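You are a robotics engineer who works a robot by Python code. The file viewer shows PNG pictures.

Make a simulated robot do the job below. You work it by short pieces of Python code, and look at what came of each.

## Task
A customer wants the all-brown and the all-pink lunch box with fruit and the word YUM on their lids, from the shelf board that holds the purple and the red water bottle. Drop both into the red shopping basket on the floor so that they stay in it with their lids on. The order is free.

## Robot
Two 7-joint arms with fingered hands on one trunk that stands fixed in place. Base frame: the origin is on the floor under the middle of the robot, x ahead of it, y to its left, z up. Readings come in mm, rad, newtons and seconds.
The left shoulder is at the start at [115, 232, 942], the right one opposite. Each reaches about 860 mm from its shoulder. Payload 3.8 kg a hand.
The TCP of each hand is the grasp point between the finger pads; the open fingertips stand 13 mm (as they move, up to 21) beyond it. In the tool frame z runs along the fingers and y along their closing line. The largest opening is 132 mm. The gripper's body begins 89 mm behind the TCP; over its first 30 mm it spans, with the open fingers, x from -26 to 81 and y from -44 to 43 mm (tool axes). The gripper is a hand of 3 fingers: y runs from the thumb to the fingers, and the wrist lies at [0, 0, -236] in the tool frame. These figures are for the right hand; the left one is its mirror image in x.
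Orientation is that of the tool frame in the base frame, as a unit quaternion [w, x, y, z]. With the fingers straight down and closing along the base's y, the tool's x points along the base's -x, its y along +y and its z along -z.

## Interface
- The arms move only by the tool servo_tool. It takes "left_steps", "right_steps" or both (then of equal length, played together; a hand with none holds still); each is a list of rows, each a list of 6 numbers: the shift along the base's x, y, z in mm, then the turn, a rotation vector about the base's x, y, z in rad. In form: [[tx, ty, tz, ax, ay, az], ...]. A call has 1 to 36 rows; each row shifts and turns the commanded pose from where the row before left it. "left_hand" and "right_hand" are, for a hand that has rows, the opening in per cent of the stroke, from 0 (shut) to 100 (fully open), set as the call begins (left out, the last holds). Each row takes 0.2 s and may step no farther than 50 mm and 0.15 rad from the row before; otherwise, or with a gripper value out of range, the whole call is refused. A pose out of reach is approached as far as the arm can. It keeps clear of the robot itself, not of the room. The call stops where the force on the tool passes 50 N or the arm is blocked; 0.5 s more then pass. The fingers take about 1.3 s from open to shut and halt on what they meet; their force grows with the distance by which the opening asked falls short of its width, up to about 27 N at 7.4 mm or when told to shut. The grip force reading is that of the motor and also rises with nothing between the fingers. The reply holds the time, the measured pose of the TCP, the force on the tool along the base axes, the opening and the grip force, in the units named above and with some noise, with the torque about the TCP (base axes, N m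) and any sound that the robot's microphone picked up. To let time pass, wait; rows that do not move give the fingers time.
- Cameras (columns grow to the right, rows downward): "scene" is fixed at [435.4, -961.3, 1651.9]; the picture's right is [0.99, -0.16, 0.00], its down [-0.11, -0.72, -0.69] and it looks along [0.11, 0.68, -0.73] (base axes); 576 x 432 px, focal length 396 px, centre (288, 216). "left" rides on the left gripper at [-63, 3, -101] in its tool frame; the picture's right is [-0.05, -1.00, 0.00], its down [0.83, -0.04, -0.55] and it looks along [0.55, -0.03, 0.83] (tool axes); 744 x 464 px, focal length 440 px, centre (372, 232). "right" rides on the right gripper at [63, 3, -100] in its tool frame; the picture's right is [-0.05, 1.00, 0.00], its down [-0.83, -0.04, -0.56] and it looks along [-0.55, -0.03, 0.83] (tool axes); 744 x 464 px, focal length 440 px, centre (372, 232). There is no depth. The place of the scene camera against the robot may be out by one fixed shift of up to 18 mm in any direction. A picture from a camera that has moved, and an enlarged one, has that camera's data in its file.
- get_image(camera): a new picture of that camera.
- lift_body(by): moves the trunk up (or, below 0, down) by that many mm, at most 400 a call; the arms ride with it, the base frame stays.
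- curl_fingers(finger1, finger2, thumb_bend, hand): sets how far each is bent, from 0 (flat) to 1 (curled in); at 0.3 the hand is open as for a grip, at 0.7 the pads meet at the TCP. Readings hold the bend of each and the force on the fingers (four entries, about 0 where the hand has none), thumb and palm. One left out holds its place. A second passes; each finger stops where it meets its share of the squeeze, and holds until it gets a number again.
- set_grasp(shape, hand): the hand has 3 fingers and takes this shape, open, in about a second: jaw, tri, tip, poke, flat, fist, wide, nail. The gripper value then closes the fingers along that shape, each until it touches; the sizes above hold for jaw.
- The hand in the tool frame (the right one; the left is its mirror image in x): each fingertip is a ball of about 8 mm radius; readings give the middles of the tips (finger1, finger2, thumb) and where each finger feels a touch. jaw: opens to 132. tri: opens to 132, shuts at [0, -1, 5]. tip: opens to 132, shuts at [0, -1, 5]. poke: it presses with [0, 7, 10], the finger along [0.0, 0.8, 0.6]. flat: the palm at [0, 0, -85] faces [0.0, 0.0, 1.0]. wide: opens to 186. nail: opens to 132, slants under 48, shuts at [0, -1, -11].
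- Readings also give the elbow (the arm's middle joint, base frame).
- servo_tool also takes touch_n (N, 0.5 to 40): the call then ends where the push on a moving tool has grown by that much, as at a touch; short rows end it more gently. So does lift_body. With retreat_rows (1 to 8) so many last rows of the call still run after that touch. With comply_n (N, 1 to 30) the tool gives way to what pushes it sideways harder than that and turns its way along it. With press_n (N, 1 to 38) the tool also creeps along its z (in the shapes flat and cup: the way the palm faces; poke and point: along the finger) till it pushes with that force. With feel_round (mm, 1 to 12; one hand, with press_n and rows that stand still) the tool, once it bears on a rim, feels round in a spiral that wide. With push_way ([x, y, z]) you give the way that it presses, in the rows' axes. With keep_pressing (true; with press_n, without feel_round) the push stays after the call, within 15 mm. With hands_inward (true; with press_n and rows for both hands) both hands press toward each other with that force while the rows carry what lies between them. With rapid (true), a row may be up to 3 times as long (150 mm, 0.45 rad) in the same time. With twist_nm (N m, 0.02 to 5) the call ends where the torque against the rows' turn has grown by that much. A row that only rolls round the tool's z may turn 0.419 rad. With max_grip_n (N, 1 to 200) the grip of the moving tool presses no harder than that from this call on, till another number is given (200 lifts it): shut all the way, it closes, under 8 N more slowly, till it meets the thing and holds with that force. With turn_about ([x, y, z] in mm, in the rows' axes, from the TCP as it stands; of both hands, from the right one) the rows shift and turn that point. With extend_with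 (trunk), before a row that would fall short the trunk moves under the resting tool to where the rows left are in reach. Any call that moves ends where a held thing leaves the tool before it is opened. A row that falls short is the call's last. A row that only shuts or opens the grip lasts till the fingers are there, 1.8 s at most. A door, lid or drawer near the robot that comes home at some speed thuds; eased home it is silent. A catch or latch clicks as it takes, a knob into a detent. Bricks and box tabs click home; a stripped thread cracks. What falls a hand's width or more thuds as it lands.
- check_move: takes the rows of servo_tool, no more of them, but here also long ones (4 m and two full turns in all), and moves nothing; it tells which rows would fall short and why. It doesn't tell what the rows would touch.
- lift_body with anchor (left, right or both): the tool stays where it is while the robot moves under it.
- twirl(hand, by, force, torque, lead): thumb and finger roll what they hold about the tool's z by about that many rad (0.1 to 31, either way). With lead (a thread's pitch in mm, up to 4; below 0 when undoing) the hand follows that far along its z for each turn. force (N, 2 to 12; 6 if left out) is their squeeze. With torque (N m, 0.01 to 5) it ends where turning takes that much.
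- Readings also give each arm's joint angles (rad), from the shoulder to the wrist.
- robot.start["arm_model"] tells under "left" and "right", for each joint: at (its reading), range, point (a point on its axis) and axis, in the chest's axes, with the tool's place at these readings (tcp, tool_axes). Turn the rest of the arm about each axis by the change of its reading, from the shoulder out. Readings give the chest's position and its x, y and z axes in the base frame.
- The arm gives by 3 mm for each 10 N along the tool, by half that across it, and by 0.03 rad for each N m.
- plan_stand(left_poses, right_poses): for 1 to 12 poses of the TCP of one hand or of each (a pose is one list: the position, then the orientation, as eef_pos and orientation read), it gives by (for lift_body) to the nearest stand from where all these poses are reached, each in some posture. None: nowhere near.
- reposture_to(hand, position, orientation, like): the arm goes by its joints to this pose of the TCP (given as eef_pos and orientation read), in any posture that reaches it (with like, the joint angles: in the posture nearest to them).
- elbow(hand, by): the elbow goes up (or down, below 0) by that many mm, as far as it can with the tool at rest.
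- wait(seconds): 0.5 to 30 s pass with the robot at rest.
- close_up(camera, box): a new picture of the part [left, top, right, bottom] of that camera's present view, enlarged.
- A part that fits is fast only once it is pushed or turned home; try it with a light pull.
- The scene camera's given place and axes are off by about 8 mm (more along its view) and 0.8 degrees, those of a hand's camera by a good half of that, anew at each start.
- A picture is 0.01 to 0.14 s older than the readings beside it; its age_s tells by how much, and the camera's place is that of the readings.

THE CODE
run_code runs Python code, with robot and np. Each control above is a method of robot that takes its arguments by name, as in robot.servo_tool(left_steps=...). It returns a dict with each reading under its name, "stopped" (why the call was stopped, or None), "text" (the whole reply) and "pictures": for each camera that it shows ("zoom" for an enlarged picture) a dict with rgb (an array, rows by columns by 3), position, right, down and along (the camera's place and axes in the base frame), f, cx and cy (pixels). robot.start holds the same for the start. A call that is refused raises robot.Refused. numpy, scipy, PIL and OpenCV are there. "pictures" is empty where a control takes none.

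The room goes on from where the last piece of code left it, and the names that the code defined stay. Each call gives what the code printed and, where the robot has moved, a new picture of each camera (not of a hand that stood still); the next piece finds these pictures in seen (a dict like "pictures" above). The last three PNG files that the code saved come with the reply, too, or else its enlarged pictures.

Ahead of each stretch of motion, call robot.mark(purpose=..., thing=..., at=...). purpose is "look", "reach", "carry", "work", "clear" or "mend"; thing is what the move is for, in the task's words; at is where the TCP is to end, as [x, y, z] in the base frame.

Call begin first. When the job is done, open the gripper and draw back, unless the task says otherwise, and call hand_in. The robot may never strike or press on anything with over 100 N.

Request:
begin()

```text
The code runs in /workdir/runs/start0.
time: 0.0
left_eef_pos: [416.5, 137.3, 992.1]
left_orientation: [0.0, 0.0, 1.0, 0.0]
left_contact_force: [-0.4, -0.3, -0.2]
left_moment: [-0.01, 0.0, 0.01]
left_opening: 132.0
left_grasp_force: 0.1
left_shape: jaw
left_bend: [0.3, 0.3, 0.3]
left_finger forces: [0.0, 0.0, 0.0, 0.0, 0.1, 0.0]
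left_fingertips: [[-12.5, 74.4, 5.4], [12.7, 74.0, 5.4], [0.1, -75.0, 4.1]]
left_joint angles: [2.587, 1.178, -1.054, 1.826, -0.958, 2.011, -0.145]
left_elbow: [354.5, 394.3, 1087.3]
right_eef_pos: [418.5, -133.2, 1042.5]
right_orientation: [0.0, 0.001, 1.0, 0.0]
right_contact_force: [-0.4, -0.2, 0.0]
right_moment: [-0.04, -0.01, 0.02]
right_opening: 132.0
right_grasp_force: 0.0
right_shape: jaw
right_bend: [0.3, 0.3, 0.3]
right_finger forces: [0.0, 0.0, 0.1, 0.1, 0.1, 0.1]
right_fingertips: [[11.9, 74.8, 4.7], [-11.7, 74.2, 4.7], [-1.1, -75.6, 4.3]]
right_joint angles: [2.836, 1.159, -1.285, 1.662, 2.267, -2.011, -0.257]
right_elbow: [331.2, -380.4, 1134.6]
trunk travel left (down, up): [-225.0, 257.0]
chest position: [69.7, 0.9, 931.9]
chest axes: [[0.8015, -0.0002, -0.598], [0.0002, 1.0, 0.0], [0.598, -0.0001, 0.8015]]
at 0 s; pictures: scene, right, left
```

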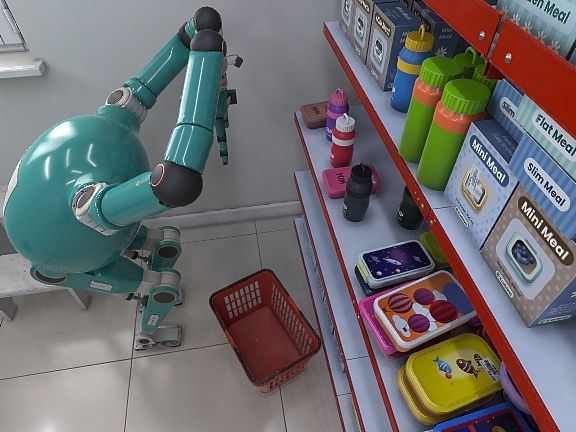

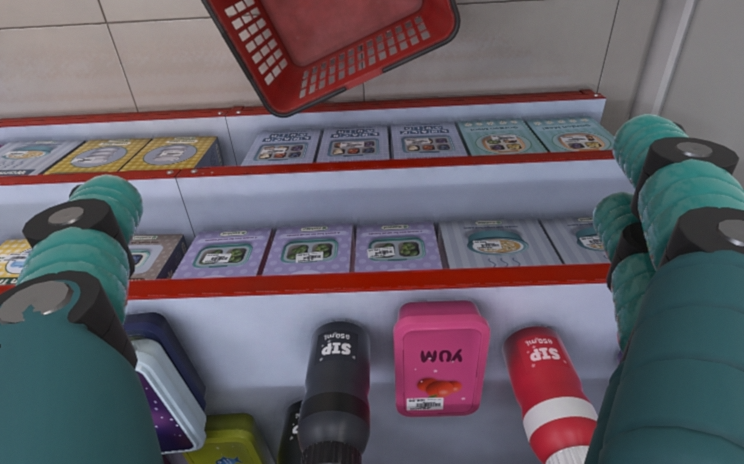

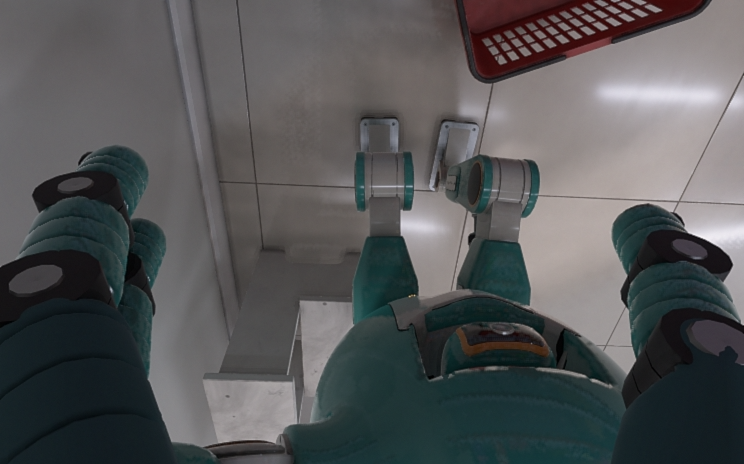

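```python
import numpy as np, json
from PIL import Image
print(robot.start.keys())
for k,v in robot.start['pictures'].items():
    print(k,{a:(b if a!='rgb' else b.shape) for a,b in v.items()})
print(robot.start['arm_model'])
z1=robot.close_up(camera='scene',box=[280,80,400,170])
z2=robot.close_up(camera='scene',box=[300,145,420,235])
z3=robot.close_up(camera='scene',box=[180,255,360,400])
print({a:(b if a!='rgb' else b.shape) for a,b in z1['pictures']['zoom'].items()})
```

```text
dict_keys(['stopped', 'text', 'time', 'left_eef_pos', 'left_orientation', 'left_contact_force', 'left_moment', 'left_opening', 'left_grasp_force', 'left_shape', 'left_bend', 'left_finger forces', 'left_fingertips', 'left_joint angles', 'left_elbow', 'right_eef_pos', 'right_orientation', 'right_contact_force', 'right_moment', 'right_opening', 'right_grasp_force', 'right_shape', 'right_bend', 'right_finger forces', 'right_fingertips', 'right_joint angles', 'right_elbow', 'trunk travel left (down, up)', 'chest position', 'chest axes', 'pictures', 'arm_model'])
scene {'position': array([ 435.4, -961.3, 1651.9]), 'right': array([ 0.9879, -0.1554,  0.    ]), 'down': array([-0.113 , -0.7185, -0.6863]), 'along': array([ 0.1066,  0.6779, -0.7274]), 'f': 396.0, 'cx': 288.0, 'cy': 216.0, 'age_s': 0.093, 'rgb': (432, 576, 3)}
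right {'position': array([ 357.3, -129.6, 1142.9]), 'right': array([ 5.440e-02,  9.985e-01, -8.000e-04]), 'down': array([ 0.8305, -0.0448,  0.5553]), 'along': array([ 0.5544, -0.031 , -0.8317]), 'f': 439.9, 'cx': 372.0, 'cy': 232.0, 'age_s': 0.087, 'rgb': (464, 744, 3)}
left {'position': array([ 480.4,  141.9, 1092.3]), 'right': array([ 5.000e-02, -9.988e-01,  6.000e-04]), 'down': array([-0.8309, -0.0413,  0.5549]), 'along': array([-0.5542, -0.0283, -0.8319]), 'f': 439.9, 'cx': 372.0, 'cy': 232.0, 'age_s': 0.07, 'rgb': (464, 744, 3)}
{'left': {'at': [2.58675, 1.17792, -1.05453, 1.82649, -0.95766, 2.00992, -0.14469], 'range': [[-1.15192, 2.96706], [-0.40143, 2.56563], [-2.56563, 2.56563], [0.03491, 2.51327], [-2.86234, 2.86234], [-2.00713, 2.00713], [-3.00197, 3.00197]], 'point': [[20.0, 173.9, 0.0], [30.7, 231.8, 36.1], [63.3, 287.3, 108.2], [137.3, 394.1, 295.2], [132.1, 319.4, 361.1], [101.8, 138.1, 445.8], [134.7, 138.1, 401.7]], 'axis': [[0.0, -0.9553, -0.2955], [-0.85, -0.1557, 0.5033], [-0.3365, -0.5746, -0.7461], [0.9393, -0.2612, -0.2225], [0.15, 0.8957, -0.4186], [0.7929, 0.1439, 0.5921], [-0.5983, 0.0, 0.8012]], 'slides': [False, False, False, False, False, False, False], 'tcp': [243.2, 138.1, 256.4], 'tool_axes': [[-0.8012, 0.0003, -0.5983], [0.0002, 1.0, 0.0002], [0.5983, 0.0, -0.8012]]}, 'right': {'at': [2.83599, 1.1582, -1.28439, 1.66225, 2.26718, -2.00992, -0.25726], 'range': [[-1.15192, 2.96706], [-0.40143, 2.56563], [-2.56563, 2.56563], [0.03491, 2.51327], [-2.86234, 2.86234], [-2.00713, 2.00713], [-3.00197, 3.00197]], 'point': [[20.0, -173.9, 0.0], [26.1, -231.1, 38.1], [45.2, -283.2, 117.3], [88.1, -380.2, 318.7], [87.1, -310.6, 390.0], [73.2, -133.6, 487.2], [106.1, -133.6, 443.1]], 'axis': [[0.0, -0.9553, 0.2955], [0.9537, -0.0889, -0.2874], [0.1967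, -0.5386, 0.8193], [-0.9791, -0.1515, 0.1355], [-0.0689, 0.8746, 0.4799], [0.7747, -0.2562, 0.5781], [0.5982, 0.0007, -0.8014]], 'slides': [False, False, False, False, False, False, False], 'tcp': [214.6, -133.4, 297.8], 'tool_axes': [[-0.8014, 0.0019, -0.5982], [0.0011, 1.0, 0.0017], [0.5982, 0.0007, -0.8014]]}}
{'position': array([ 435.4, -961.3, 1651.9]), 'right': array([ 0.9879, -0.1554,  0.    ]), 'down': array([-0.113 , -0.7185, -0.6863]), 'along': array([ 0.1066,  0.6779, -0.7274]), 'f': 1901.0, 'cx': 38.4, 'cy': 652.8, 'age_s': 0.093, 'rgb': (432, 576, 3)}
at 0 s; pictures: 002_zoom.png, 003_zoom.png, 004_zoom.png
```

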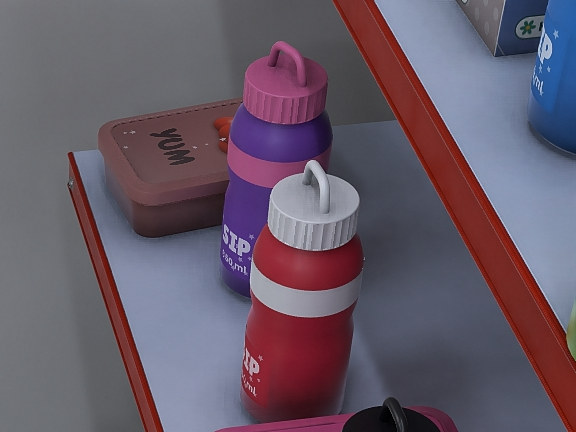

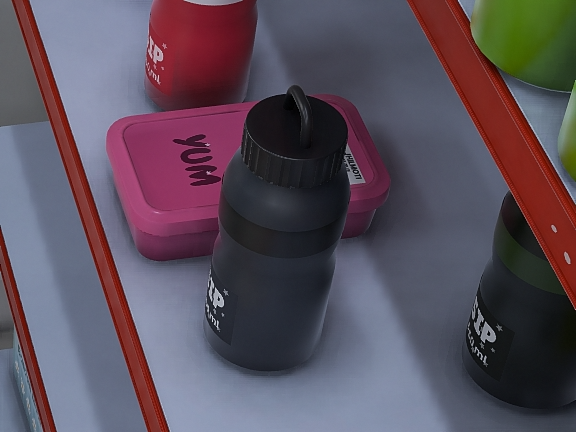

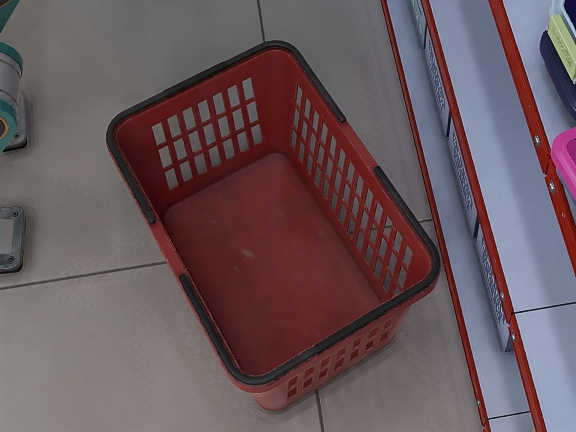

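```python
P0=robot.start['pictures']
zs={'s1':z1['pictures']['zoom'],'s2':z2['pictures']['zoom'],'s3':z3['pictures']['zoom']}
zs['r1']=robot.close_up(camera='right',box=[270,270,590,464])['pictures']['zoom']
zs['r2']=robot.close_up(camera='right',box=[180,0,480,187])['pictures']['zoom']
zs['s4']=robot.close_up(camera='scene',box=[270,0,570,225])['pictures']['zoom']
for k in zs: print(k,zs[k]['f'],zs[k]['cx'],zs[k]['cy'],zs[k]['rgb'].shape)
```

```text
s1 1901.0 38.4 652.8 (432, 576, 3)
s2 1901.0 -57.6 340.8 (432, 576, 3)
s3 1180.0 341.6 -116.2 (432, 576, 3)
r1 1022.8 237.1 -75.4 (464, 744, 3)
r2 1091.0 476.2 575.4 (464, 744, 3)
s4 760.4 34.6 414.7 (432, 576, 3)
at 0 s; pictures: 005_zoom.png, 006_zoom.png, 007_zoom.png
```

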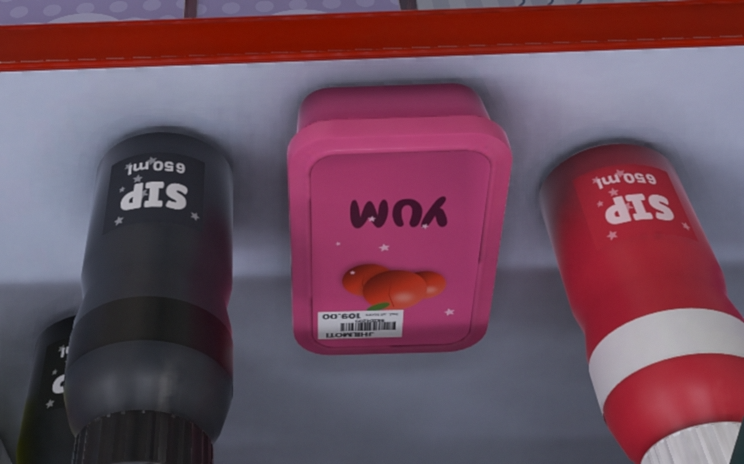

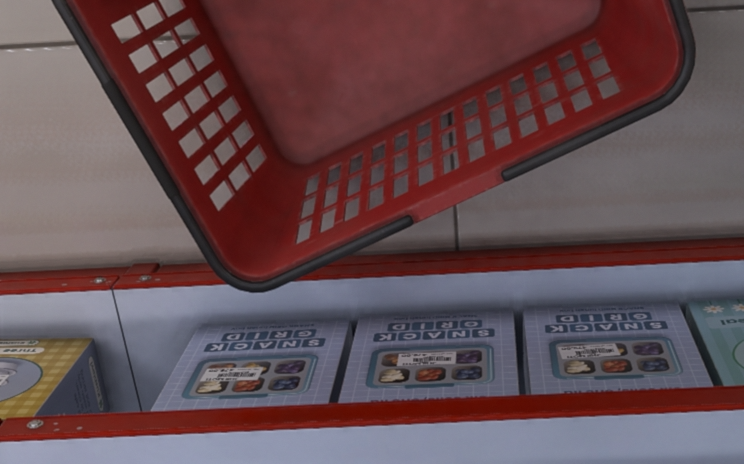

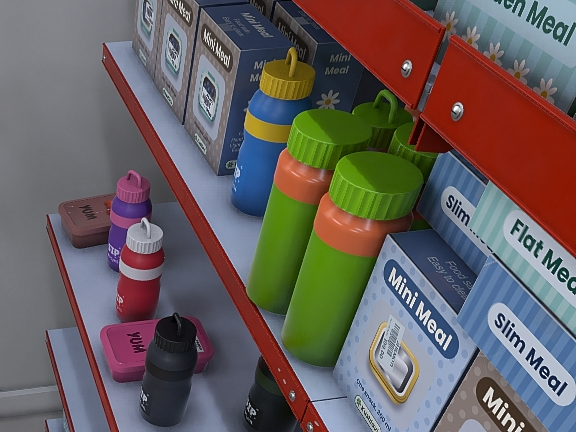

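```python
def ray(c,u,v):
    d=np.array(c['along'])+np.array(c['right'])*(u-c['cx'])/c['f']+np.array(c['down'])*(v-c['cy'])/c['f']
    return np.array(c['position'],float),d/np.linalg.norm(d)
def tri(*obs):
    A=np.zeros((3,3));b=np.zeros(3);R=[ray(*o) for o in obs]
    for p,d in R:
        M=np.eye(3)-np.outer(d,d);A+=M;b+=M@p
    X=np.linalg.solve(A,b)
    return X.round(1),[round(float(np.linalg.norm(np.cross(X-p,d))),1) for p,d in R]
def onp(c,u,v,val,ax=2):
    p,d=ray(c,u,v);return (p+d*(val-p[ax])/d[ax]).round(1)
def proj(c,X):
    r=np.array(X,float)-c['position'];w=r@c['along']
    return np.array([c['cx']+c['f']*(r@c['right'])/w,c['cy']+c['f']*(r@c['down'])/w])
s1,s2,s3,s4,r1,r2=[zs[k] for k in ['s1','s2','s3','s4','r1','r2']]
print('U',tri((s2,197,160),(r1,402,213)))
print('Y',tri((s2,190,143),(r1,433,212)))
print('M',tri((s2,205,180),(r1,368,214)))
print('label',tri((s2,366,182),(r1,318,338)))
print('basket corner near shelf',tri((s3,436,272),(r2,250,289)))
print('basket corner far shelf',tri((s3,280,43),(r2,688,75)))
print('handle end',tri((s3,377,168),(r2,412,218)),tri((s3,343,121),(r2,503,175)))
def up(name,c,box,k=3):
    im=Image.fromarray(c['rgb']).crop(box);im=im.resize((im.width*k,im.height*k),Image.LANCZOS);im.save(name)
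zs['s5']=robot.close_up(camera='scene',box=[290,90,350,135])['pictures']['zoom']
zs['s6']=robot.close_up(camera='scene',box=[312,155,392,215])['pictures']['zoom']
```

```text
U (array([739. , -70.2, 829.2]), [8.3, 8.3])
Y (array([737.5, -56. , 831.1]), [8.8, 8.8])
M (array([740.8, -86.1, 826.6]), [7.5, 7.5])
label (array([ 840.2, -108.5,  826.6]), [10.8, 10.8])
basket corner near shelf (array([ 651.9, -334.2,  258.6]), [0.5, 0.5])
basket corner far shelf (array([501.1,  13.6, 294.8]), [0.1, 0.1])
handle end (array([ 599.4, -192.9,  277.9]), [3.9, 3.9]) (array([ 567.2, -120.8,  286.6]), [2.4, 2.4])
at 0 s; pictures: 008_zoom.png, 009_zoom.png
```

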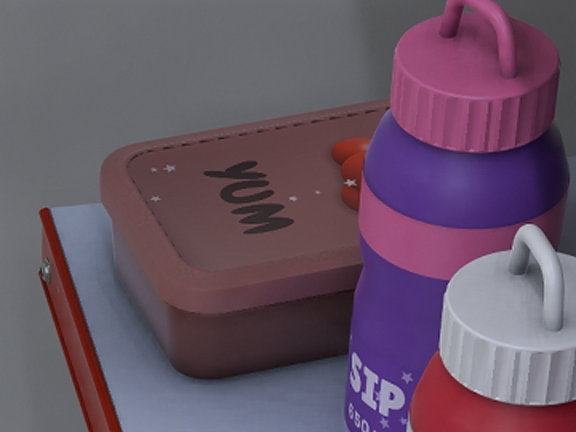

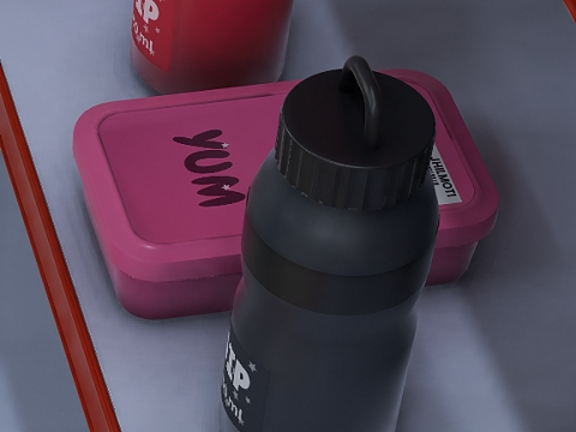

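```python
s5,s6=zs['s5'],zs['s6'];S=P0['scene'];R=P0['right'];L=P0['left']
for z in (815,828,840):
    print('z',z)
    print(' r1 lid corners',[onp(r1,u,v,z) for u,v in [(288,150),(510,150),(400,119),(390,352),(293,330),(487,330)]])
    print(' s6 lid',[onp(s6,u,v,z) for u,v in [(75,125),(115,255),(95,102),(140,268),(415,72),(498,200)]])
for z in (770,780,790):
    print('z',z)
    print(' shelf edge r1',[onp(r1,u,v,z) for u,v in [(0,71),(370,57),(744,45)]],' box bottom front',[onp(r1,u,v,z) for u,v in [(330,87),(460,84)]])
    print(' shelf edge scene',[onp(s2,u,v,z) for u,v in [(32,0),(168,430)]],[onp(s5,u,v,z) for u,v in [(50,210),(120,430)]],'box bottom',onp(s6,145,318,z),onp(s5,200,378,z))
    print(' bottles r1',onp(r1,165,128,z),onp(r1,610,140,z))
```

```text
z 815
 r1 lid corners [array([ 699.4, -125.5,  815. ]), array([704.8, -25.4, 815. ]), array([682.8, -75.6, 815. ]), array([854.6, -75.2, 815. ]), array([ 832.6, -126.5,  815. ]), array([838., -25., 815.])]
 s6 lid [array([698.5,  -6.5, 815. ]), array([697.1, -93.1, 815. ]), array([710.9,   7.7, 815. ]), array([ 705.9, -102.7,  815. ]), array([860.8,   5.7, 815. ]), array([870.8, -84.7, 815. ])]
z 828
 r1 lid corners [array([ 685.9, -125.7,  828. ]), array([691. , -29.5, 828. ]), array([669.9, -77.8, 828. ]), array([834.9, -77.3, 828. ]), array([ 813.7, -126.6,  828. ]), array([818.9, -29.1, 828. ])]
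 s6 lid [array([694.4, -21.4, 828. ]), array([ 693. , -106.6,  828. ]), array([706.6,  -7.3, 828. ]), array([ 701.6, -116. ,  828. ]), array([854.1,  -9.3, 828. ]), array([864. , -98.3, 828. ])]
z 840
 r1 lid corners [array([ 673.3, -125.8,  840. ]), array([678.3, -33.3, 840. ]), array([658. , -79.8, 840. ]), array([816.7, -79.3, 840. ]), array([ 796.3, -126.7,  840. ]), array([801.3, -33. , 840. ])]
 s6 lid [array([690.6, -35.1, 840. ]), array([ 689.3, -119. ,  840. ]), array([702.7, -21.2, 840. ]), array([ 697.8, -128.3,  840. ]), array([848.1, -23.2, 840. ]), array([ 857.8, -110.9,  840. ])]
z 770
 shelf edge r1 [array([ 684.9, -262.9,  770. ]), array([685.6, -84. , 770. ]), array([687.6,  93.4, 770. ])]  box bottom front [array([ 703.9, -103.2,  770. ]), array([705.4, -39.7, 770. ])]
 shelf edge scene [array([688.5, 205.2, 770. ]), array([ 689.1, -234.8,  770. ])] [array([684.2, 431.7, 770. ]), array([684.8, 270.6, 770. ])] box bottom [715.2 -88.4 770. ] [723.  300.7 770. ]
 bottles r1 [ 727.4 -186.6  770. ] [748.   39.2 770. ]
z 780
 shelf edge r1 [array([ 676.1, -259.4,  780. ]), array([676.8, -85.2, 780. ]), array([678.7,  87.5, 780. ])]  box bottom front [array([ 694.6, -103.9,  780. ]), array([696. , -42.1, 780. ])]
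 shelf edge scene [array([685.6, 191.9, 780. ]), array([ 686.2, -243. ,  780. ])] [array([681.3, 415.9, 780. ]), array([682. , 256.7, 780. ])] box bottom [712.  -98.3 780. ] [719.7 286.4 780. ]
 bottles r1 [ 717.4 -185.1  780. ] [737.5  34.6 780. ]
z 790
 shelf edge r1 [array([ 667.3, -255.8,  790. ]), array([668. , -86.4, 790. ]), array([669.9,  81.5, 790. ])]  box bottom front [array([ 685.3, -104.6,  790. ]), array([686.7, -44.6, 790. ])]
 shelf edge scene [array([682.7, 178.7, 790. ]), array([ 683.4, -251.3,  790. ])] [array([678.5, 400.1, 790. ]), array([679.2, 242.7, 790. ])] box bottom [ 708.8 -108.2  790. ] [716.5 272.1 790. ]
 bottles r1 [ 707.5 -183.6  790. ] [727.   30.1 790. ]
at 0 s; pictures: none, as the robot has not moved
```

```python
print('wall base scene',[onp(S,u,v,0) for u,v in [(200,226),(290,216)]])
print('wall base left',[onp(L,u,v,0) for u,v in [(190,0),(215,180),(238,310)]])
for y in (405,424,440):
    print('y',y,'upper corner',onp(s4,103,43,y,1),onp(s4,104,66,y,1),'this',onp(s4,46,215,y,1),onp(s4,47,232,y,1),'lower',onp(s4,45,330,y,1))
for x in (660,680,700,720):
    print('x',x,'upper edge',onp(s4,103,43,x,0),onp(s4,312,400,x,0),onp(S,510,375,x,0))
zb=777
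print('bottles base front-most pt scene: purple',onp(s1,262,303,zb),'red',onp(s2,200,112,zb),'black',onp(s2,262,373,zb))
for z in (955,965,975):
    print('caps',z,onp(s1,286,76,z),onp(s1,314,197,z),onp(s2,296,122,z))
for z in (820,828):
    print('brown lid',[onp(s5,u,v,z) for u,v in [(103,170),(125,146),(385,101),(160,280),(190,292),(355,262)]])
    print('YUM brown',onp(s5,248,196,z),'pink',onp(s6,212,170,z))
for z in (260,280):
    print('basket rim',[onp(s3,u,v,z) for u,v in [(110,130),(280,43),(436,272),(245,384)]])
print('basket floor',[onp(s3,u,v,8) for u,v in [(165,212),(280,152),(385,300)]],onp(s3,272,412,0))
print('basket floor r',[onp(r2,u,v,8) for u,v in [(300,165),(600,22)]])
print('basket left',[onp(L,u,v,270) for u,v in [(480,82),(705,10)]])
zs['s7']=robot.close_up(camera='scene',box=[0,0,330,247])['pictures']['zoom']
zs['s8']=robot.close_up(camera='scene',box=[0,185,330,432])['pictures']['zoom']
```

```text
wall base scene [array([178.6, 578.7,   0. ]), array([688.8, 576.4,   0. ])]
wall base left [array([347.7, 536.9,   0. ]), array([-96.1, 547.1,   0. ]), array([-586.7,  541.8,    0. ])]
y 405 upper corner [ 772.8  405.  1124.4] [ 777.4  405.  1084.2] this [674.3 405.  786.9] [676.9 405.  745.6] lower [675.3 405.  475.1]
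y 424 upper corner [ 777.5  424.  1117.1] [ 782.1  424.  1076.3] this [677.6 424.  774.9] [680.2 424.  733. ] lower [678.6 424.  458.8]
y 440 upper corner [ 781.5  440.  1110.9] [ 786.1  440.  1069.7] this [680.4 440.  764.7] [683.  440.  722.4] lower [681.4 440.  445. ]
x 660 upper edge [ 660.   -51.8 1300.8] [ 660.  -657.3 1310. ] [ 660.  -850.9 1285.6]
x 680 upper edge [ 680.    29.1 1269.5] [ 680.  -630.2 1279.6] [ 680.  -841.1 1253. ]
x 700 upper edge [ 700.   110.1 1238.3] [ 700.  -603.1 1249.2] [ 700.  -831.3 1220.4]
x 720 upper edge [ 720.   191.1 1207. ] [ 720.  -576.1 1218.7] [ 720.  -821.4 1187.8]
bottles base front-most pt scene: purple [789.9 191.2 777. ] red [780.1  47.3 777. ] black [ 756.  -204.1  777. ]
caps 955 [797.2 214.2 955. ] [778.3  63.5 955. ] [ 761.4 -174.9  955. ]
caps 965 [792.  197.3 965. ] [773.3  48.8 965. ] [ 756.8 -186.2  965. ]
caps 975 [786.9 180.4 975. ] [768.4  34.1 975. ] [ 752.1 -197.5  975. ]
brown lid [array([696.3, 378.6, 820. ]), array([708.4, 395.1, 820. ]), array([821.3, 412.7, 820. ]), array([704.2, 296.7, 820. ]), array([714.1, 286.7, 820. ]), array([782.3, 297.2, 820. ])]
YUM brown [750.4 350.5 820. ] pink [750.  -51.4 820. ]
brown lid [array([693.8, 365.7, 828. ]), array([705.7, 382.1, 828. ]), array([817.5, 399.5, 828. ]), array([701.6, 284.6, 828. ]), array([711.5, 274.7, 828. ]), array([779. , 285.1, 828. ])]
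YUM brown [747.4 337.9 828. ] pink [747.  -60.1 828. ]
basket rim [array([258.1, -68.4, 260. ]), array([502.9,  38.6, 260. ]), array([ 652.2, -334.7,  260. ]), array([ 405.1, -433.6,  260. ])]
basket rim [array([260.7, -81.2, 280. ]), array([502. ,  24.3, 280. ]), array([ 649.1, -343.7,  280. ]), array([ 405.5, -441.2,  280. ])]
basket floor [array([305.3, -63.8,   8. ]), array([490. ,  11.4,   8. ]), array([ 610.2, -251.2,    8. ])] [ 431.8 -377.8   -0. ]
basket floor r [array([ 611.7, -320.9,    8. ]), array([499.3, -22.5,   8. ])]
basket left [array([272.1, -67.1, 270. ]), array([ 408.6, -423. ,  270. ])]
at 0 s; pictures: 010_zoom.png, 011_zoom.png
```

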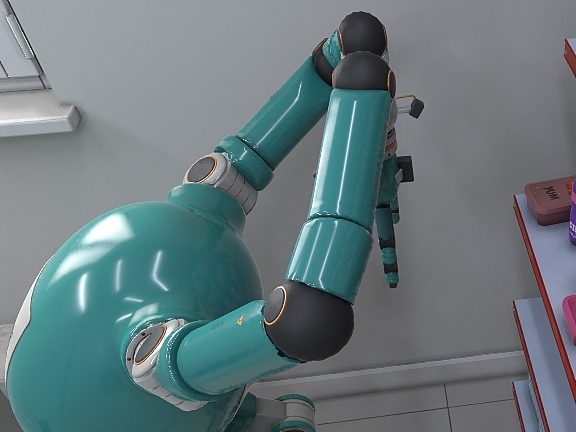

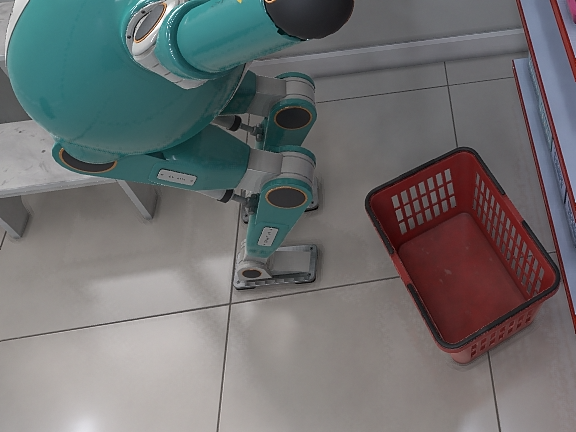

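```python
from scipy.spatial.transform import Rotation as Ro, Slerp
def ori(yaw,pitch,roll=0):
    y=np.radians(yaw);p=np.radians(pitch)
    z=np.array([np.cos(p)*np.cos(y),np.cos(p)*np.sin(y),-np.sin(p)]);yy=np.array([-np.sin(y),np.cos(y),0])
    return Ro.from_matrix(np.c_[np.cross(yy,z),yy,z])*Ro.from_rotvec([0,0,np.radians(roll)])
def q(r): x=r.as_quat();return [float(x[3]),*map(float,x[:3])]
def fromq(a): return Ro.from_quat([a[1],a[2],a[3],a[0]])
def pose(p,r): return [*map(float,p),*q(r)]
print(proj(zs['s7'],L['position']),proj(zs['s7'],R['position']),proj(zs['s7'],[416.5,137.3,992]),proj(zs['s7'],[416.5,137.3,1228]))
def ps(**k):
    try:
        r=robot.plan_stand(**k);return r['text']
    except robot.Refused as e: return 'REF '+str(e)
print(ps(right_poses=[pose([727,-77,803],ori(0,45))],left_poses=[pose([745,335,803],ori(0,45))]))
for p,yaw,pit in [([440,-170,45],-60,60),([440,-170,80],-60,60),([420,-130,45],-60,70),([420,-130,45],-60,80),([470,-230,45],-65,50),([440,-170,120],-60,60)]:
    print('L',p,yaw,pit,ps(left_poses=[pose(p,ori(yaw,pit))]))
for p,yaw,pit in [([480,-270,45],-60,60),([480,-270,45],-68,50),([480,-270,45],20,75),([440,-170,45],112,55),([450,-270,45],0,70)]:
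    print('R',p,yaw,pit,ps(right_poses=[pose(p,ori(yaw,pit))]))
```

```text
[427.00645939 130.40589508] [348.56754133 198.2070254 ] [395.62231271 187.98579785] [378.13382711  50.58782167]
by: 0.0
L [440, -170, 45] -60 60 by: None
L [440, -170, 80] -60 60 by: -200.0
L [420, -130, 45] -60 70 by: -200.0
L [420, -130, 45] -60 80 by: None
L [470, -230, 45] -65 50 by: None
L [440, -170, 120] -60 60 by: -200.0
R [480, -270, 45] -60 60 by: -200.0
R [480, -270, 45] -68 50 by: -200.0
R [480, -270, 45] 20 75 by: -200.0
R [440, -170, 45] 112 55 by: -200.0
R [450, -270, 45] 0 70 by: -200.0
at 0 s; pictures: scene
```

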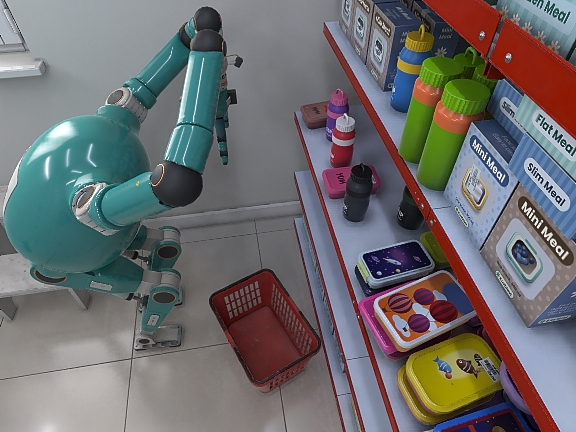

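```python
c=robot.close_up(camera='scene',box=[160,20,330,170])['pictures']['zoom']
import cv2
im=c['rgb'].copy()
def dot(im,c,X,col=(255,0,0),r=3):
    u,v=proj(c,X);cv2.circle(im,(int(round(u)),int(round(v))),r,col,-1)
st=robot.start
for h,col in (('left',(255,0,0)),('right',(255,255,0))):
    p=np.array(st[h+'_eef_pos']);r=fromq(st[h+'_orientation'])
    for t in st[h+'_fingertips']+[[0,0,0],[0,0,-236],[0,0,-89]]: dot(im,c,p+r.apply(t),col)
    dot(im,c,P0[h]['position'],col,5);dot(im,c,st[h+'_elbow'],col,5)
Image.fromarray(im).resize((im.shape[1]*2,im.shape[0]*2),Image.LANCZOS).save('a.png')
```

```text
at 0 s; pictures: a.png
```

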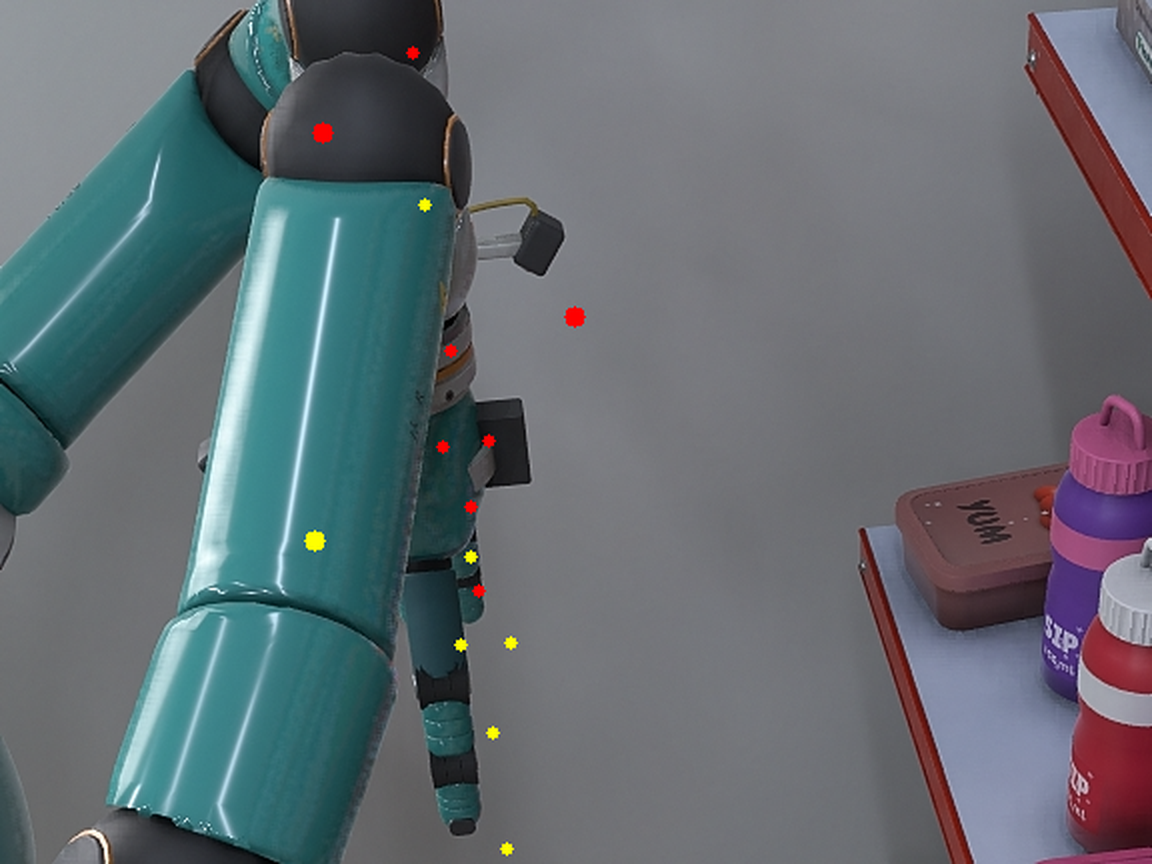

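```python
pr=np.array(st['right_eef_pos']);rr=fromq(st['right_orientation'])
def toolcam(c,p,r):
    d=dict(c);d['position']=r.inv().apply(c['position']-p)
    for k in('right','down','along'):d[k]=r.inv().apply(c[k])
    return d
Rt=toolcam(R,pr,rr)
print([proj(Rt,t).round() for t in st['right_fingertips']])
for n,(u,v) in dict(j3=(64,216),j2=(32,298)).items(): print(n,onp(Rt,u,v,9,0))
for n,(u,v) in dict(tip=(107,205),mid=(85,262),edge1=(142,205),edge2=(133,265),edge3=(137,360),edge4=(162,460)).items(): print(n,onp(Rt,u,v,0,0))
for n,(u,v) in dict(j3=(693,150),j2=(735,235)).items(): print(n,onp(Rt,u,v,21,0))
# bottle silhouettes -> azimuth from camera
for n,(u,v) in dict(blackL=(98,190),blackR=(233,190),blackR2=(233,380),blackL2=(65,380),redL=(541,190),redL2=(590,380),redR=(690,190)).items():
    p,d=ray(r1,u,v);print(n,'y at x=760',onp(r1,u,v,760,0))
a=robot.close_up(camera='right',box=[0,130,300,464]);b=robot.close_up(camera='right',box=[480,90,744,464])
```

```text
[array([661., 152.]), array([633., 229.]), array([104., 221.])]
j3 [  9.  -74.4  -9.2]
j2 [  9.  -62.6 -39.3]
tip [  0.  -78.1  11.8]
mid [  0.  -69.1 -16.2]
edge1 [  0.  -67.2  10.9]
edge2 [  0.  -56.4 -18.2]
edge3 [  0.  -42.4 -47. ]
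edge4 [  0.  -30.3 -65.7]
j3 [ 21.   68.4 -14.5]
j2 [ 21.   56.4 -45.2]
blackL y at x=760 [ 760.  -223.8  779.8]
blackR y at x=760 [ 760.  -154.   783.1]
blackR2 y at x=760 [ 760.  -153.5  888.2]
blackL2 y at x=760 [ 760.  -226.   885.7]
redL y at x=760 [7.600e+02 6.000e-01 7.905e+02]
redL2 y at x=760 [760.   -4.2 893.2]
redR y at x=760 [760.  73. 794.]
at 0 s; pictures: 026_zoom.png, 027_zoom.png
```

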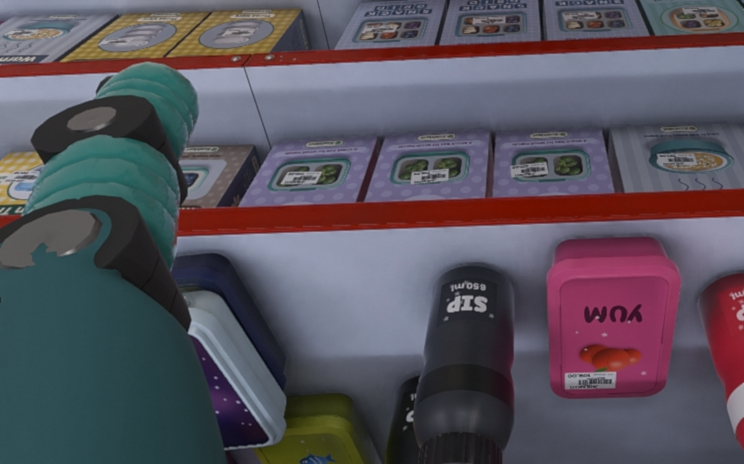

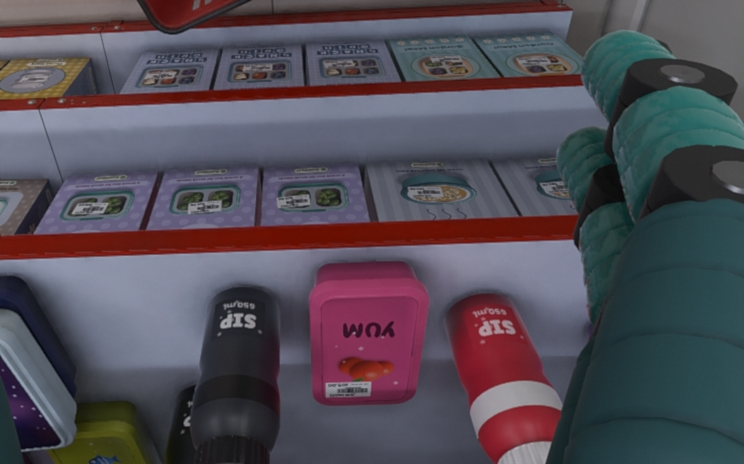

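```python
def rows_from(p0,r0,ps,rs):
    out=[];p=np.array(p0,float);r=r0
    for a,b in zip(ps,rs):
        out.append([*map(float,np.array(a)-p),*map(float,(b*r.inv()).as_rotvec())]);p=np.array(a,float);r=b
    return out
def path(p0,r0,wps,n,ease=True):
    # smooth path through waypoints [(p,r),...], n rows
    from scipy.interpolate import PchipInterpolator
    P=np.array([p0]+[w[0] for w in wps],float);Rs=[r0]+[w[1] for w in wps]
    d=[max(np.linalg.norm(P[i+1]-P[i]),330*(Rs[i+1]*Rs[i].inv()).magnitude(),1e-3) for i in range(len(P)-1)]
    s=np.r_[0,np.cumsum(d)];f=PchipInterpolator(s,P);sl=Slerp(s,Ro.concatenate(Rs))
    w=np.ones(n)
    if ease and n>=5: w[0]=w[-1]=.45;w[1]=w[-2]=.8
    t=np.clip(np.cumsum(w)/w.sum()*s[-1],0,s[-1])
    return rows_from(p0,r0,f(t),[sl(x) for x in t])
def cm(**k):
    try: return robot.check_move(**k)['text']
    except robot.Refused as e: return 'REF '+str(e)
pl=np.array(st['left_eef_pos']);rl=fromq(st['left_orientation'])
rowsL=path(pl,rl,[([690,330,930],ori(0,62)),([775,340,813],ori(0,62))],14)
rowsR=path(pr,rr,[([650,-77,900],ori(0,58)),([738,-77,813],ori(0,58))],14)
print(cm(left_steps=rowsL,right_steps=rowsR))
BC=np.array([458,-205.]);U=np.array([.37,-.929]);V=np.array([.929,.37])
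for u in (-80,-55,-30):
  for z in (55,80,105):
    print(u,z,[(pit,ps(left_poses=[pose([*(BC+u*U),z],ori(-68,pit))])[4:]) for pit in (60,66,72,78)])
zl=robot.close_up(camera='left',box=[130,0,400,340])['pictures']['zoom']
```

```text
every row is in reach
left fingertips at the last pose, as now bent (base frame): [[788.0, 415.0, 814.0], [767.0, 415.0, 802.0], [777.0, 266.0, 809.0]]
right fingertips at the last pose, as now bent (base frame): [[731.0, -3.0, 802.0], [751.0, -3.0, 815.0], [740.0, -152.0, 809.0]]
-80 55 [(60, '-200.0'), (66, '-200.0'), (72, '-200.0'), (78, 'None')]
-80 80 [(60, '-200.0'), (66, '-200.0'), (72, '-200.0'), (78, '-200.0')]
-80 105 [(60, '-200.0'), (66, '-200.0'), (72, '-200.0'), (78, '-200.0')]
-55 55 [(60, '-200.0'), (66, '-200.0'), (72, 'None'), (78, 'None')]
-55 80 [(60, '-200.0'), (66, '-200.0'), (72, '-200.0'), (78, '-200.0')]
-55 105 [(60, '-200.0'), (66, '-200.0'), (72, '-200.0'), (78, '-200.0')]
-30 55 [(60, 'None'), (66, 'None'), (72, 'None'), (78, 'None')]
-30 80 [(60, '-200.0'), (66, '-200.0'), (72, 'None'), (78, 'None')]
-30 105 [(60, '-200.0'), (66, '-200.0'), (72, '-200.0'), (78, '-200.0')]
at 0 s; pictures: scene, 065_zoom.png
```

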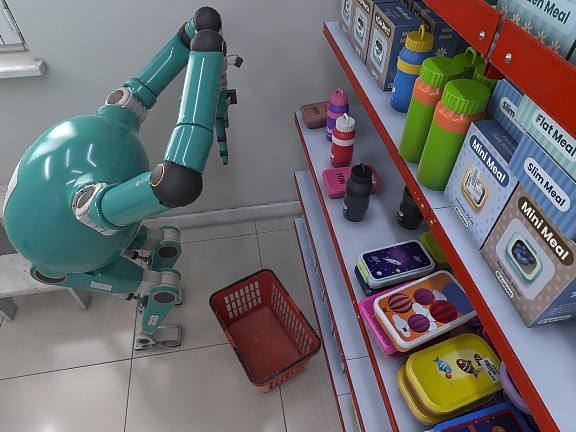

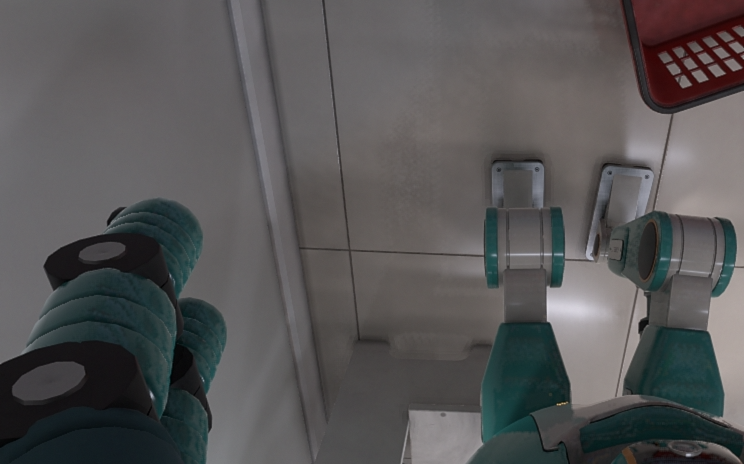

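```python
cur=dict(st)
def get(h): return np.array(cur[h+'_eef_pos'],float),fromq(cur[h+'_orientation'])
def show(r,hs=('left','right')):
    cur.update({k:v for k,v in r.items() if k not in('pictures',)})
    print('t',r.get('time'),'stopped',r['stopped'])
    for h in hs:
        print(h,{k[len(h)+1:]:v for k,v in r.items() if k.startswith(h+'_')})
    for l in r['text'].split('\n'):
        if not l.startswith(('left_','right_','time')): print('  |',l)
robot.mark(purpose='reach',thing='pink lunch box',at=[738,-77,813])
rows=path(pr,rr,[([676,-77,908],ori(0,58))],9)
print(np.round(rows,2))
r=robot.servo_tool(right_steps=rows,right_hand=86)
show(r,['right'])
```

```text
[[ 1.545e+01  3.370e+00 -8.070e+00 -0.000e+00 -3.000e-02  0.000e+00]
 [ 2.747e+01  5.990e+00 -1.435e+01 -0.000e+00 -6.000e-02  0.000e+00]
 [ 3.433e+01  7.490e+00 -1.793e+01 -0.000e+00 -7.000e-02  0.000e+00]
 [ 3.433e+01  7.490e+00 -1.793e+01 -0.000e+00 -7.000e-02  0.000e+00]
 [ 3.433e+01  7.490e+00 -1.793e+01 -0.000e+00 -7.000e-02  0.000e+00]
 [ 3.433e+01  7.490e+00 -1.793e+01 -0.000e+00 -7.000e-02  0.000e+00]
 [ 3.433e+01  7.490e+00 -1.793e+01 -0.000e+00 -7.000e-02  0.000e+00]
 [ 2.747e+01  5.990e+00 -1.435e+01 -0.000e+00 -6.000e-02  0.000e+00]
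 [ 1.545e+01  3.370e+00 -8.070e+00 -0.000e+00 -3.000e-02  0.000e+00]]
t 2.3 stopped None
right {'eef_pos': [678.3, -77.3, 907.6], 'orientation': [0.276, -0.001, 0.961, 0.001], 'contact_force': [0.2, 0.3, -0.5], 'moment': [0.02, -0.01, -0.02], 'opening': 111.7, 'grasp_force': 0.0, 'shape': 'jaw', 'bend': [0.36, 0.36, 0.36], 'finger forces': [0.0, 0.0, 0.0, 0.0, 0.1, 0.1], 'fingertips': [[12.6, 63.8, 5.4], [-12.0, 65.8, 4.4], [0.2, -64.7, 3.7]], 'joint angles': [2.524, 0.955, -1.452, 1.51, 1.44, -1.433, -0.449], 'elbow': [399.4, -331.2, 1065.9]}
  | right joints allow a turn about the tool's z of: [3.491, -2.443]
  | trunk travel left (down, up): [-225.0, 257.0]
  | chest position: [67.2, -0.0, 933.0]
  | chest axes: [[0.803, 0.0, -0.5959], [0.0, 1.0, 0.0], [0.5959, 0.0, 0.803]]
at 2 s; pictures: scene, right
```

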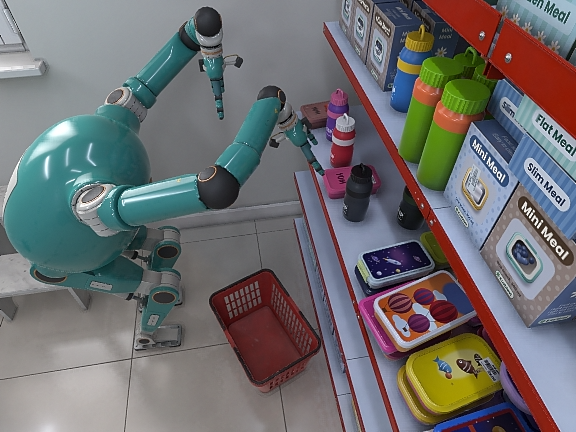

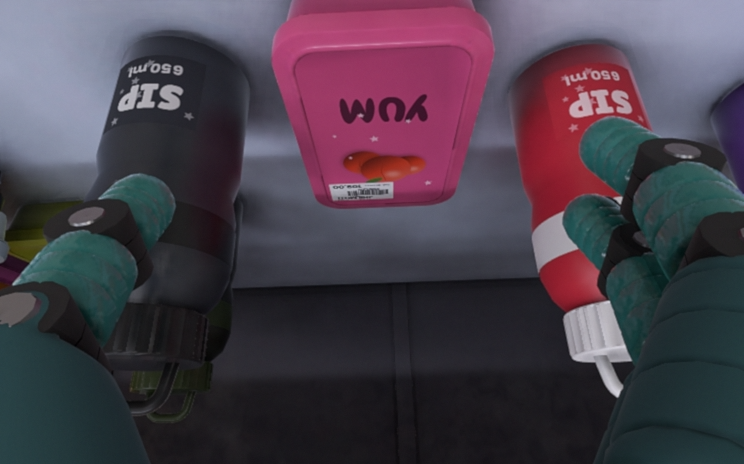

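```python
R2=seen['right'];S2=seen['scene']
r3=robot.close_up(camera='right',box=[200,0,560,224])['pictures']['zoom']
s9=robot.close_up(camera='scene',box=[255,85,400,230])['pictures']['zoom']
print({k:v for k,v in r3.items() if k!='rgb'})
# automatic matches on the lid between the first and second view
def warp(c,z,x0=660,x1=900,y0=-160,y1=10,s=4):
    xs=np.arange(x0,x1,1/s);ys=np.arange(y1,y0,-1/s)
    X,Y=np.meshgrid(xs,ys);Pw=np.stack([X,Y,np.full_like(X,z)],-1)-c['position']
    w=Pw@c['along'];u=c['cx']+c['f']*(Pw@c['right'])/w;v=c['cy']+c['f']*(Pw@c['down'])/w
    return cv2.remap(c['rgb'],(u-.5).astype('f4'),(v-.5).astype('f4'),cv2.INTER_CUBIC)
for z in range(806,840,3):
    A=warp(r1,z,730,850,-115,-35).astype(float).mean(2);B=warp(r3,z,730,850,-115,-35).astype(float).mean(2)
    A-=cv2.GaussianBlur(A,(0,0),15);B-=cv2.GaussianBlur(B,(0,0),15)
    m=cv2.matchTemplate(A.astype('f4'),B[30:-30,30:-30].astype('f4'),cv2.TM_CCOEFF_NORMED)
    i=np.unravel_index(m.argmax(),m.shape);print(z,m.max().round(2),(np.array(i)-30)/4)
```

```text
{'position': array([571.1, -74.2, 960.1]), 'right': array([0.0408, 0.9987, 0.0301]), 'down': array([ 0.408 , -0.0441,  0.9119]), 'along': array([ 0.9121, -0.0249, -0.4093]), 'f': 909.2, 'cx': 355.5, 'cy': 479.5, 'age_s': 0.093}
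806 0.82 [ 2.25 -1.5 ]
809 0.68 [ 3.  -0.5]
812 0.57 [3.5 0.5]
815 0.5 [4.   1.75]
818 0.43 [4.5 2.5]
821 0.36 [4.25 3.5 ]
824 0.31 [4.75 4.5 ]
827 0.3 [4.75 5.25]
830 0.3 [5. 6.]
833 0.27 [5.5 7. ]
836 0.24 [6.  7.5]
839 0.17 [6.5 7.5]
at 2 s; pictures: 069_zoom.png, 070_zoom.png
```

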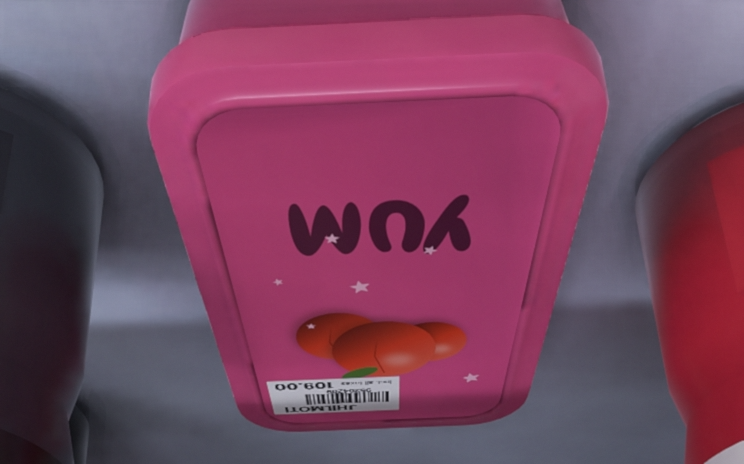

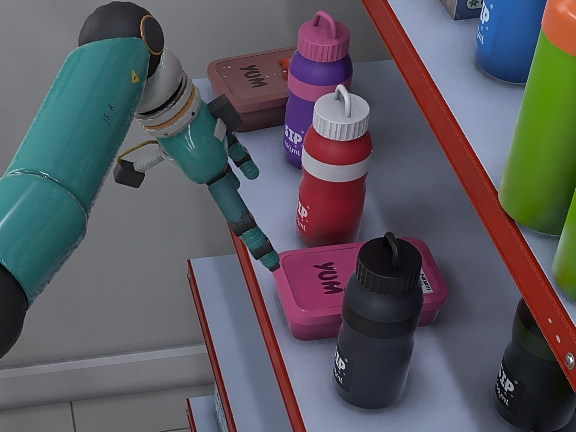

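```python
pairs=[((385,247),(360,287)),((338,244),(278,282)),((449,312),(471,378)),((353,272),(311,326)),((378,222),(332,239)),((426,226),(430,251)),((318,312),(267,381)),((403,310),(398,376))]
for a,b in pairs: print(tri((r1,*a),(r3,*b)))
for z in range(792,812,2):
    A=warp(r1,z,745,870,-115,-35).astype(float).mean(2);B=warp(r3,z,745,870,-115,-35).astype(float).mean(2)
    A-=cv2.GaussianBlur(A,(0,0),15);B-=cv2.GaussianBlur(B,(0,0),15)
    m=cv2.matchTemplate(A.astype('f4'),B[30:-30,30:-30].astype('f4'),cv2.TM_CCOEFF_NORMED)
    i=np.unravel_index(m.argmax(),m.shape);print(z,m.max().round(2),(np.array(i)-30)/4)
print('black I',tri((r1,154,197),(R2,149,97)),'red I',tri((r1,638,208),(R2,601,103)))
print('black star',tri((r1,195,216),(R2,189,116)),'red star',tri((r1,612,236),(R2,573,128)))
p,rt=get('right')
print([proj(R2,p+rt.apply(t)).round() for t in cur['right_fingertips']])
print([proj(s9,p+rt.apply(t)).round() for t in cur['right_fingertips']])
Image.fromarray(np.vstack([warp(r1,805,670,910,-170,10,3),warp(r3,805,670,910,-170,10,3)])).save('a.png')
```

```text
(array([788.2, -77.4, 800.6]), [1.0, 1.0])
(array([ 789.3, -101.2,  796.8]), [0.9, 0.9])
(array([834.6, -42.7, 806.3]), [0.9, 0.9])
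(array([808.4, -93.4, 799.7]), [1.0, 1.0])
(array([756. , -83.2, 810.2]), [0.0, 0.0])
(array([769.5, -57.9, 803.7]), [1.0, 1.0])
(array([ 843.9, -111.8,  797.7]), [1.0, 1.0])
(array([837.5, -66.5, 802.4]), [0.8, 0.8])
792 0.72 [-0.5  -4.75]
794 0.8 [ 0.   -4.25]
796 0.86 [ 0.25 -3.75]
798 0.9 [ 0.75 -3.25]
800 0.91 [ 1.   -2.75]
802 0.9 [ 1.5  -2.25]
804 0.86 [ 2.   -1.75]
806 0.8 [ 2.25 -1.25]
808 0.73 [ 2.75 -0.5 ]
810 0.65 [3.25 0.25]
black I (array([ 745.2, -192. ,  799.5]), [0.4, 0.4]) red I (array([758.1,  43.1, 806.9]), [1.0, 1.0])
black star (array([ 749.8, -171.8,  808.8]), [0.8, 0.8]) red star (array([760.9,  26.8, 820.3]), [0.7, 0.7])
[array([612., 155.]), array([599., 234.]), array([142., 220.])]
[array([253., 207.]), array([272., 193.]), array([290., 282.])]
at 2 s; pictures: a.png
```

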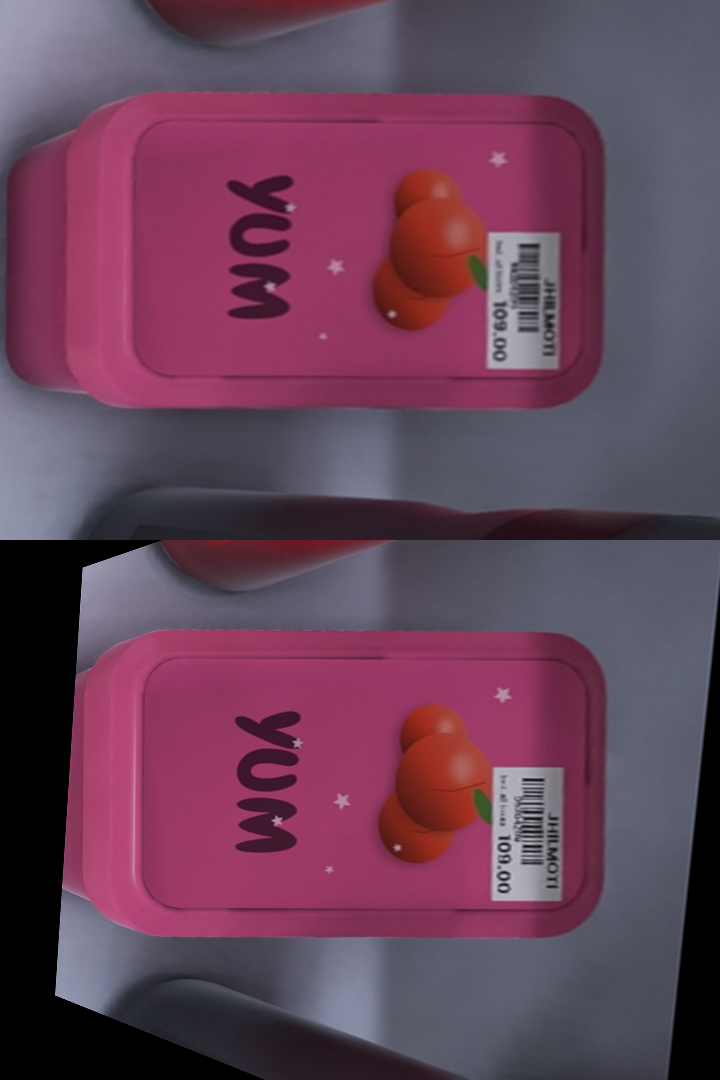

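```python
sa=robot.close_up(camera='scene',box=[280,125,376,197])['pictures']['zoom']
sb=robot.close_up(camera='scene',box=[170,40,290,130])['pictures']['zoom']
sc=robot.close_up(camera='scene',box=[200,195,440,375])['pictures']['zoom']
for h in('left','right'):
    p,rt=get(h);print(h,[proj(sa if h=='right' else sb,p+rt.apply(t)).round() for t in cur[h+'_fingertips']])
```

```text
left [array([286., 271.]), array([248., 275.]), array([278., 395.])]
right [array([214., 177.]), array([253., 149.]), array([290., 328.])]
at 2 s; pictures: 071_zoom.png, 072_zoom.png, 073_zoom.png
```

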